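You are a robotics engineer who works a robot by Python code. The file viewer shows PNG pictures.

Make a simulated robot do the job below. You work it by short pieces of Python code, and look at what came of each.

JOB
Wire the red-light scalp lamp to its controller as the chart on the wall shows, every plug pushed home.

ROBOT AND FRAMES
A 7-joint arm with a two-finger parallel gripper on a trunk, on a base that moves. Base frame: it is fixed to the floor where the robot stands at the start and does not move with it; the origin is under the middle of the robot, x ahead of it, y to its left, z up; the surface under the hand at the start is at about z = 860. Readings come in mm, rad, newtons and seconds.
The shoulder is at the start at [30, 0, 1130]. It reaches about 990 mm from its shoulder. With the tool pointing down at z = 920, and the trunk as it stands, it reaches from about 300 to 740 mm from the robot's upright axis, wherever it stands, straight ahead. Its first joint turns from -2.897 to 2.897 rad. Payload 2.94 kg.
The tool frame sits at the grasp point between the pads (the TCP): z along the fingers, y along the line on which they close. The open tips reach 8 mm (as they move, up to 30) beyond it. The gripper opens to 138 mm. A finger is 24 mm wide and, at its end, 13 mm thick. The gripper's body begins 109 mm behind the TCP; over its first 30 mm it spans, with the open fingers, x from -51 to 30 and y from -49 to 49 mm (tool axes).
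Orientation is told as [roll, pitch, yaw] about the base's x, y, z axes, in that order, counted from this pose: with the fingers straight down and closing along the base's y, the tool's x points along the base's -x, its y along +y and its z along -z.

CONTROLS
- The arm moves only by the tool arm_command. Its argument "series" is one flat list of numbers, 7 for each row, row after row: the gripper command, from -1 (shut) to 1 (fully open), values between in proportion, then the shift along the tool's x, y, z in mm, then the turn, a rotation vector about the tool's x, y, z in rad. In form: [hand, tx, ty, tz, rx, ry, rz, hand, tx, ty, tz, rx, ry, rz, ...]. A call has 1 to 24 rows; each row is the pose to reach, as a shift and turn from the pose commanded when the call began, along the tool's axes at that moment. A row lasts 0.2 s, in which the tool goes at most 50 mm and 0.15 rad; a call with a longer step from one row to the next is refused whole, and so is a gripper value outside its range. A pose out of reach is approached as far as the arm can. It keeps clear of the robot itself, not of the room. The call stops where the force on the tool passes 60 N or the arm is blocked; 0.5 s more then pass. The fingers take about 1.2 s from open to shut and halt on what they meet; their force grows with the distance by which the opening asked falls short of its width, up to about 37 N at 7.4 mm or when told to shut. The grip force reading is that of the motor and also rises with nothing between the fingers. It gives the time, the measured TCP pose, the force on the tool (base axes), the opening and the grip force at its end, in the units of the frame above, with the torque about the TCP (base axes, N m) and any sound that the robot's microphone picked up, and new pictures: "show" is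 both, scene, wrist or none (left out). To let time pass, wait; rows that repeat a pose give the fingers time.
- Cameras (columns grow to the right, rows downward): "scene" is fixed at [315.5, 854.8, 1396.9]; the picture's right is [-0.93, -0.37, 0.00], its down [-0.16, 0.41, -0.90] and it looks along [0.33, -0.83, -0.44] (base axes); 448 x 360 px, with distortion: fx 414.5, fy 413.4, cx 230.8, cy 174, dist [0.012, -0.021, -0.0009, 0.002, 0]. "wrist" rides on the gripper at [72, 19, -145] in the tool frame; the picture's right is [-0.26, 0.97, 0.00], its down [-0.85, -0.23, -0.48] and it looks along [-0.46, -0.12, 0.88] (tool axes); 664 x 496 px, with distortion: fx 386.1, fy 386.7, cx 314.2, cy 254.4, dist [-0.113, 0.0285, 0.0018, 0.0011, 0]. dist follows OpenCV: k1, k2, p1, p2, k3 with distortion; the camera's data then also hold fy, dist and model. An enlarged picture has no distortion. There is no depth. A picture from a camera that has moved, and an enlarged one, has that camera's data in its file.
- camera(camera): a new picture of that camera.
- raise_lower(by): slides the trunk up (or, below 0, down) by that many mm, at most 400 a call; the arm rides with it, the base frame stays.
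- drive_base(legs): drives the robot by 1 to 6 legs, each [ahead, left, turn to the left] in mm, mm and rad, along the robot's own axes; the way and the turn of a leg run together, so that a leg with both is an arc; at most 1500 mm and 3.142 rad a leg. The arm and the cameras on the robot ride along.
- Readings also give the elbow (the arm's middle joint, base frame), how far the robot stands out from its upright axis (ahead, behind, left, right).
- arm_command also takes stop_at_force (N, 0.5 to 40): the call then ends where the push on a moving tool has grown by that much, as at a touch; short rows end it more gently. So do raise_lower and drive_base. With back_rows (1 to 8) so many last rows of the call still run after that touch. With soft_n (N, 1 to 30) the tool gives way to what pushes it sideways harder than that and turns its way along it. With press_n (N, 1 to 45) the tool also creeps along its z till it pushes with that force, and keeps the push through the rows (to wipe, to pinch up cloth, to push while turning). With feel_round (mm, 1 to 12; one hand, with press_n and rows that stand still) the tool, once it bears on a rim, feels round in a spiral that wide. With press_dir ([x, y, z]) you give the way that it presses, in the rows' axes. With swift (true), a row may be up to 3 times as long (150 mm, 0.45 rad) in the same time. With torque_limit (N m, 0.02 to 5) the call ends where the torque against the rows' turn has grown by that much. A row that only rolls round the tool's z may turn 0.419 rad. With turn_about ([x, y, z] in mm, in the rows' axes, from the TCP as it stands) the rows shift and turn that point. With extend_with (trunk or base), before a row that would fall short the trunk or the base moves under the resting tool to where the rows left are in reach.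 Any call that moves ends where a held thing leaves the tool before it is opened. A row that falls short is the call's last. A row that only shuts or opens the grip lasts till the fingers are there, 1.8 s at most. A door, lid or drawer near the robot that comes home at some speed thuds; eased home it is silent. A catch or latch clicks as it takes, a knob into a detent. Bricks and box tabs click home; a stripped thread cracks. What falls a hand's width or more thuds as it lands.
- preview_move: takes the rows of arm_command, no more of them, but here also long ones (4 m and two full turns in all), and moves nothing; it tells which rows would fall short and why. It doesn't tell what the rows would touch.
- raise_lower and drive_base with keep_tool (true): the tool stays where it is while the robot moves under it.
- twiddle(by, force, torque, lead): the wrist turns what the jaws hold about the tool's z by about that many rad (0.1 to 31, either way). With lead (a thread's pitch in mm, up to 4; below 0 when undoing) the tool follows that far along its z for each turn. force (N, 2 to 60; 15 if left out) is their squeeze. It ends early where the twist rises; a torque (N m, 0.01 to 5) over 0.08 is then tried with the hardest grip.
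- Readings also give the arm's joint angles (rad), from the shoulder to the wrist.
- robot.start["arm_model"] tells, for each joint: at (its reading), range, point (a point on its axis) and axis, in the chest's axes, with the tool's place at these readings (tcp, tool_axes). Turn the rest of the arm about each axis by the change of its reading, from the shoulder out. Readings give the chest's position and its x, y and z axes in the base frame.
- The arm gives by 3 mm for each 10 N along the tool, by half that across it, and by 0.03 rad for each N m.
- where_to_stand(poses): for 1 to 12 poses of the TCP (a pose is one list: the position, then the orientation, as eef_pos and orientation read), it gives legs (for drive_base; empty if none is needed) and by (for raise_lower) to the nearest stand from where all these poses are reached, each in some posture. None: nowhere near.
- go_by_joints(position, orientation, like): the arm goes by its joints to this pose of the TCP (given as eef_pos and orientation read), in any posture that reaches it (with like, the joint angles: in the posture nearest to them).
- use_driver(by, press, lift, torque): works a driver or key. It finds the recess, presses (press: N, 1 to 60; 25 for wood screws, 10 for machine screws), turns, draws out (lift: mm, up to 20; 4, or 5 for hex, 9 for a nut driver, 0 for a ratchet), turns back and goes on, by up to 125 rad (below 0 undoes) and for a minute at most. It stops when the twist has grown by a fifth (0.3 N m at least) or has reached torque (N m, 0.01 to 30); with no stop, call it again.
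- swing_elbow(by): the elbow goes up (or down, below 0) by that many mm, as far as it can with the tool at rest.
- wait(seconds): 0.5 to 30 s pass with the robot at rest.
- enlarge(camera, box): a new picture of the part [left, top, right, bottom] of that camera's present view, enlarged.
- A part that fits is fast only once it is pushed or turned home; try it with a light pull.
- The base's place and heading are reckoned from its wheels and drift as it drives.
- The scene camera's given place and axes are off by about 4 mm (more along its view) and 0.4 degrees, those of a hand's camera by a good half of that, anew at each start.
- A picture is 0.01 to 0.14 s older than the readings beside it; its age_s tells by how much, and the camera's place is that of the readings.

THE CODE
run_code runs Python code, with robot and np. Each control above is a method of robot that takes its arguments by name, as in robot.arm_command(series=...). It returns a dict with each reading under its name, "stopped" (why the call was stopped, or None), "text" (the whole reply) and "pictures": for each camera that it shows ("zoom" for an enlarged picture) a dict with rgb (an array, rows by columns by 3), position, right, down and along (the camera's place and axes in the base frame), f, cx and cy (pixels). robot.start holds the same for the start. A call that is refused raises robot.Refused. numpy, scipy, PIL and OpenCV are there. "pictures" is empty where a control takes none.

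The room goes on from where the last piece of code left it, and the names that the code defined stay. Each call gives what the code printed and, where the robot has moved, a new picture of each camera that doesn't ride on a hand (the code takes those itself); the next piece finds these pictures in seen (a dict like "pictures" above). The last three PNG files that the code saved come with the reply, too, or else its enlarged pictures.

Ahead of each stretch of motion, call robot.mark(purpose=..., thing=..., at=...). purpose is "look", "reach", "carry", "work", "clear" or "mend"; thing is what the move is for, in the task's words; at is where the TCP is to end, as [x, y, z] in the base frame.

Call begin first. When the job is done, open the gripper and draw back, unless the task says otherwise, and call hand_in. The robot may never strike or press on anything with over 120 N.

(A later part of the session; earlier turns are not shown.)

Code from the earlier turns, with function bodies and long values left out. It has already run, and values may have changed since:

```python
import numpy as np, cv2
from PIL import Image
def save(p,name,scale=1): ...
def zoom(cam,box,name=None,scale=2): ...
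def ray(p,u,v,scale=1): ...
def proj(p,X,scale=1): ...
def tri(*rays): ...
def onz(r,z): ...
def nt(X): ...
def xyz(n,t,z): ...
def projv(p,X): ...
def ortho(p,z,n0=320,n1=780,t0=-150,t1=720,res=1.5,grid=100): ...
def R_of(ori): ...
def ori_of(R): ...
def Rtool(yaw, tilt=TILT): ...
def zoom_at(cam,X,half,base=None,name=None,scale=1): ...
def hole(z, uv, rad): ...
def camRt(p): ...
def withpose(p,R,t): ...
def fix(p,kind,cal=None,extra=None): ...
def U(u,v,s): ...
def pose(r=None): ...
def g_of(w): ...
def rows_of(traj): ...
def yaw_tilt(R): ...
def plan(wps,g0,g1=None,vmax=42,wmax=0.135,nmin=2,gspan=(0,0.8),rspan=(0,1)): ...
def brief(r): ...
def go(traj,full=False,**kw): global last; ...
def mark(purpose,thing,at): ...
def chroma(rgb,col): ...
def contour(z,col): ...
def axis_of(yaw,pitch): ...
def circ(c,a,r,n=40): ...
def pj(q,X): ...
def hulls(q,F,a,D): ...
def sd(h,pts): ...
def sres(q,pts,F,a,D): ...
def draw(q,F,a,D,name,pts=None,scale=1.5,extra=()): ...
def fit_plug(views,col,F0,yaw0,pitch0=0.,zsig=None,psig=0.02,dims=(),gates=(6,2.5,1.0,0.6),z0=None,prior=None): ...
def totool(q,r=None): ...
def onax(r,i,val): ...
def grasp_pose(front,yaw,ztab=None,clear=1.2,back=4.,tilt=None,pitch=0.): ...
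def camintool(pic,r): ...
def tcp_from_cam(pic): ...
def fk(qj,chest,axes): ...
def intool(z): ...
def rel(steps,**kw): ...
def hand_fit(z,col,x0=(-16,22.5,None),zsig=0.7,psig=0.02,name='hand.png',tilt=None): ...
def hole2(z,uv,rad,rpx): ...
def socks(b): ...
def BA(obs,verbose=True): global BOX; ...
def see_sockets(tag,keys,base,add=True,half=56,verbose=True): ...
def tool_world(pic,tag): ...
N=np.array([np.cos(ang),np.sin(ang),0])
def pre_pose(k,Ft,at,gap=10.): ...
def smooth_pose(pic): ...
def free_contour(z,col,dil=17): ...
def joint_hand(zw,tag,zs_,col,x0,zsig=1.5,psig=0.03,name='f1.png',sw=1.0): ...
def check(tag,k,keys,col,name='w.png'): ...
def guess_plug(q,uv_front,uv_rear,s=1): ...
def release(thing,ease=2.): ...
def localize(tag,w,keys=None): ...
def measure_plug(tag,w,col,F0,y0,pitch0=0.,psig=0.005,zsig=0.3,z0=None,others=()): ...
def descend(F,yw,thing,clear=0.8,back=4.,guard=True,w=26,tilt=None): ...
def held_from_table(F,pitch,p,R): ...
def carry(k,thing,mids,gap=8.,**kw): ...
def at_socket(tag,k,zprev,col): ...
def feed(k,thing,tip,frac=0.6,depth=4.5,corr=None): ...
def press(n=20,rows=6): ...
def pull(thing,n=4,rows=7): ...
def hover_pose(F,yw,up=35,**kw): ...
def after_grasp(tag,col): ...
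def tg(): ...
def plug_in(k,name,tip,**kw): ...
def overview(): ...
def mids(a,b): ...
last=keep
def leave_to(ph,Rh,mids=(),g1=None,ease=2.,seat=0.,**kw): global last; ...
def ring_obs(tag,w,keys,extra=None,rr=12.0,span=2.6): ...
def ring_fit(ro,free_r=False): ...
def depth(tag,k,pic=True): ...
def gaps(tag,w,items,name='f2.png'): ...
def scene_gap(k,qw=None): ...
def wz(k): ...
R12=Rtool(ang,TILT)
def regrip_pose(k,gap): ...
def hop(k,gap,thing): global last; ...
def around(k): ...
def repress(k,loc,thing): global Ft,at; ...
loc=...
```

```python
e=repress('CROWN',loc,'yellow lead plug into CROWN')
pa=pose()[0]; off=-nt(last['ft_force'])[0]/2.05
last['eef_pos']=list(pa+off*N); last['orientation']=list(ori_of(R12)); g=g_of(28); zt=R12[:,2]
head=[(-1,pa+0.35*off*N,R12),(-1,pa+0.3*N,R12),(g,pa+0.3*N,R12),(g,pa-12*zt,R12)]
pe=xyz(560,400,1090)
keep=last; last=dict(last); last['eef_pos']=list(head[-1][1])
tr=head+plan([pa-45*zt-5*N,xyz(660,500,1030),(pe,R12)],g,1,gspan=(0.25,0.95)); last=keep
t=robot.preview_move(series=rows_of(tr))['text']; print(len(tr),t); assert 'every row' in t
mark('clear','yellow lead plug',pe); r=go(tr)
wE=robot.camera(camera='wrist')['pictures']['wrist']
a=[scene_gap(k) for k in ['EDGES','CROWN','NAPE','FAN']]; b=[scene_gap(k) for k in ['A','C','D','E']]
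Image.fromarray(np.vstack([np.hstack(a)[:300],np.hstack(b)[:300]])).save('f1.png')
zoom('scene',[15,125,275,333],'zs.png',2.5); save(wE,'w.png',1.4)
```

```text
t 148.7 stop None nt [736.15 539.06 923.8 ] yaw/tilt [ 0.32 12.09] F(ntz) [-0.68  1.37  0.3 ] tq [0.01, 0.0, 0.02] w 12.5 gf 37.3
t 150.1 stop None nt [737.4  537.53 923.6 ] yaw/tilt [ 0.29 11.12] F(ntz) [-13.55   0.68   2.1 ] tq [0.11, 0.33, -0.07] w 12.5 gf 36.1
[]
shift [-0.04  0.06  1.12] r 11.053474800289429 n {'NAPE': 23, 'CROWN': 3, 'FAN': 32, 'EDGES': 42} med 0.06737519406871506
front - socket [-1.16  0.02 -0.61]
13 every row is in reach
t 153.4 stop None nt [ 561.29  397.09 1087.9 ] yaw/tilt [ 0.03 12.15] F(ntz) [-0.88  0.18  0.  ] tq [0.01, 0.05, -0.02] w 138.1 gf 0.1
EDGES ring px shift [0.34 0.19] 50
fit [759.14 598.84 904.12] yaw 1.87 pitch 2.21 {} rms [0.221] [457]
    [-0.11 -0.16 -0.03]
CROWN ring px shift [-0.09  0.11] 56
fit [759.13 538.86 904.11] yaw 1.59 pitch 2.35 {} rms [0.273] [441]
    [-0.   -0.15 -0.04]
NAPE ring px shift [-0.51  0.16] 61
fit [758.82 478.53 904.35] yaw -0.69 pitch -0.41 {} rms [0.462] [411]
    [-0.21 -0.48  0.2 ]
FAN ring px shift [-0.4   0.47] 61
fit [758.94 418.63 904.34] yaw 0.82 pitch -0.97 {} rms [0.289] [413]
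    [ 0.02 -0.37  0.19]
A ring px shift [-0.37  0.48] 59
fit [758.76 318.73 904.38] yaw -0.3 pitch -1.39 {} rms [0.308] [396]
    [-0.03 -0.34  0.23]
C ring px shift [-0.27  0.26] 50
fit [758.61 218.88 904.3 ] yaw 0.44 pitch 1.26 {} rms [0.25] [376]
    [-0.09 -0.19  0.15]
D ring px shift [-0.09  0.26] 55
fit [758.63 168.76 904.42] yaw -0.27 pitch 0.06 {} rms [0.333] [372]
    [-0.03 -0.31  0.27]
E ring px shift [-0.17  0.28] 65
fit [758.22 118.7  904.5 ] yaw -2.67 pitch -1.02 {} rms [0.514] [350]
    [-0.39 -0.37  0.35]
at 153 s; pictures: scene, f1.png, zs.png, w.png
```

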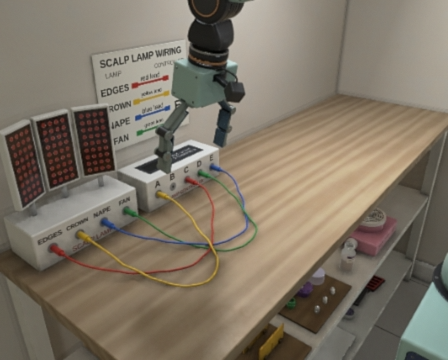

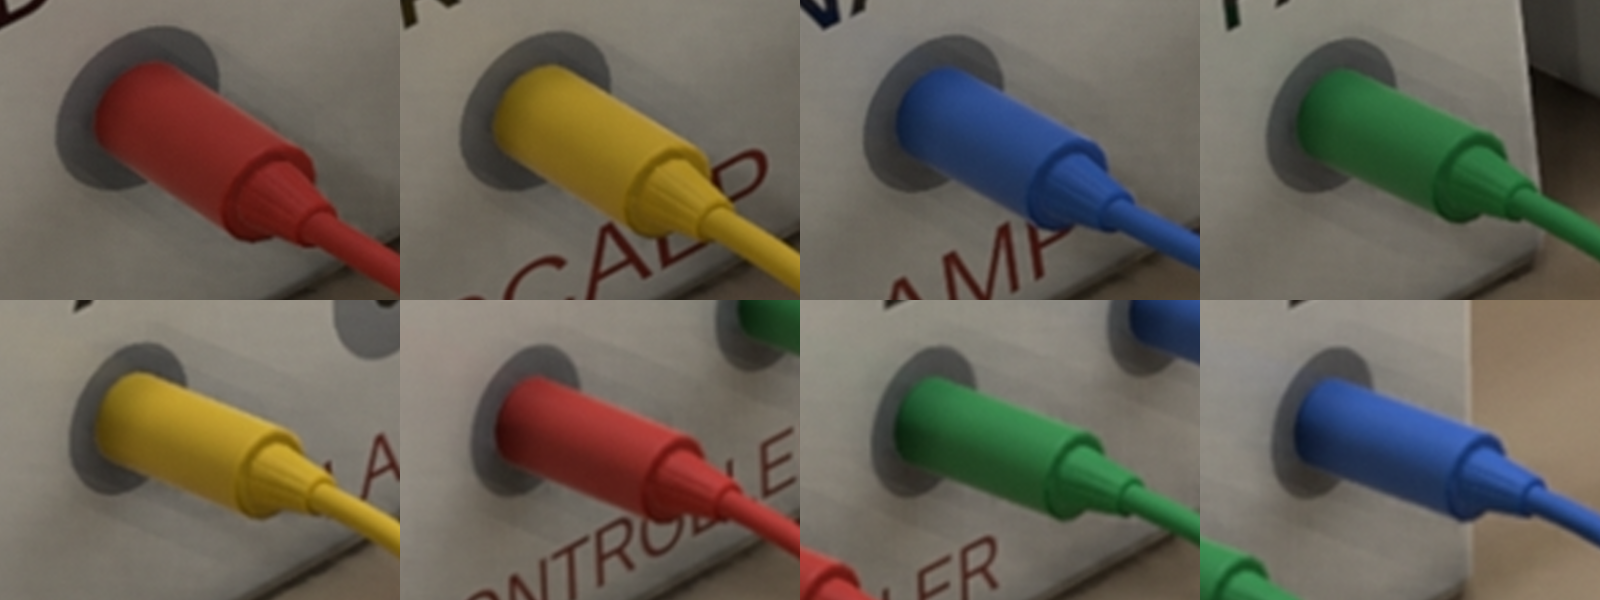

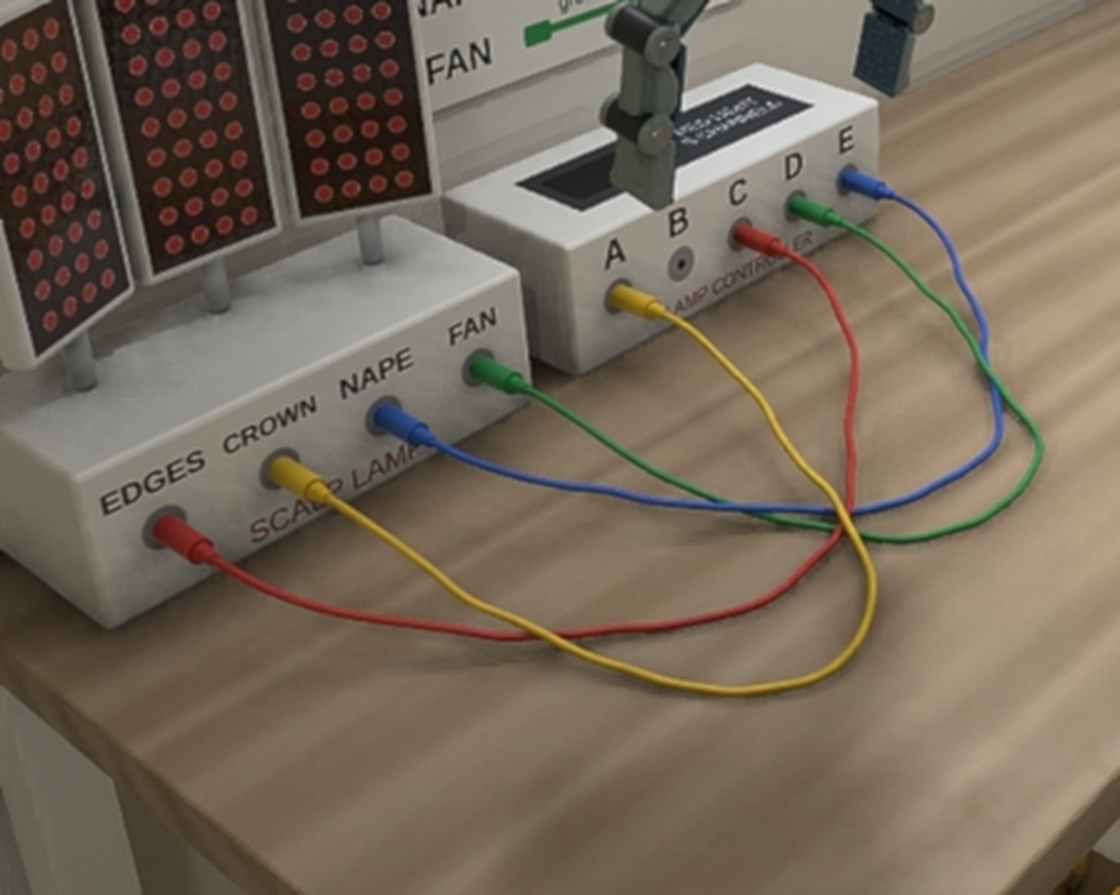

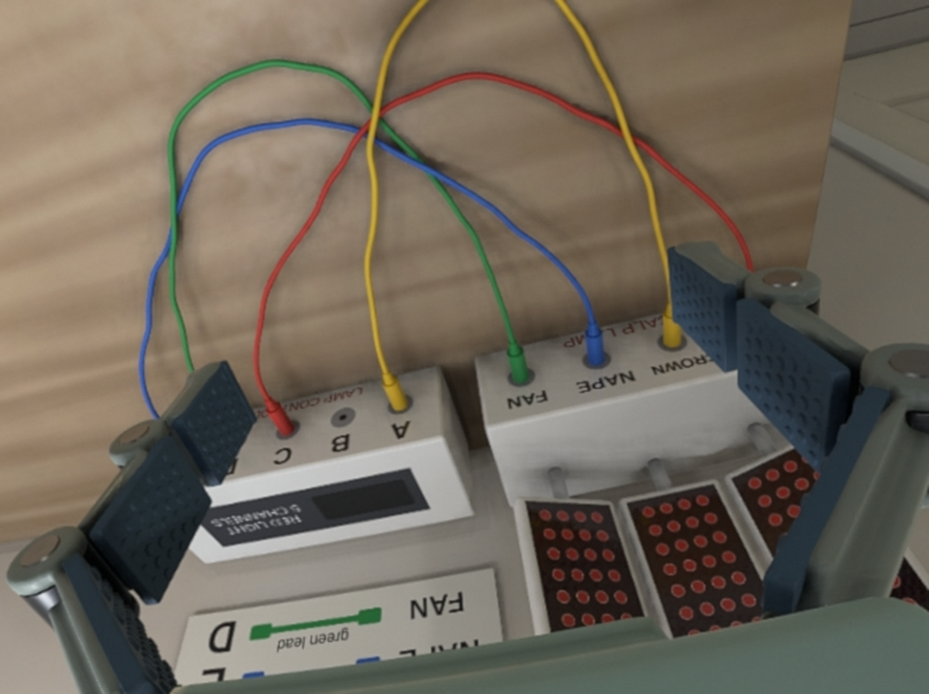

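Request:
hand_in()

```text
Handed in.
```

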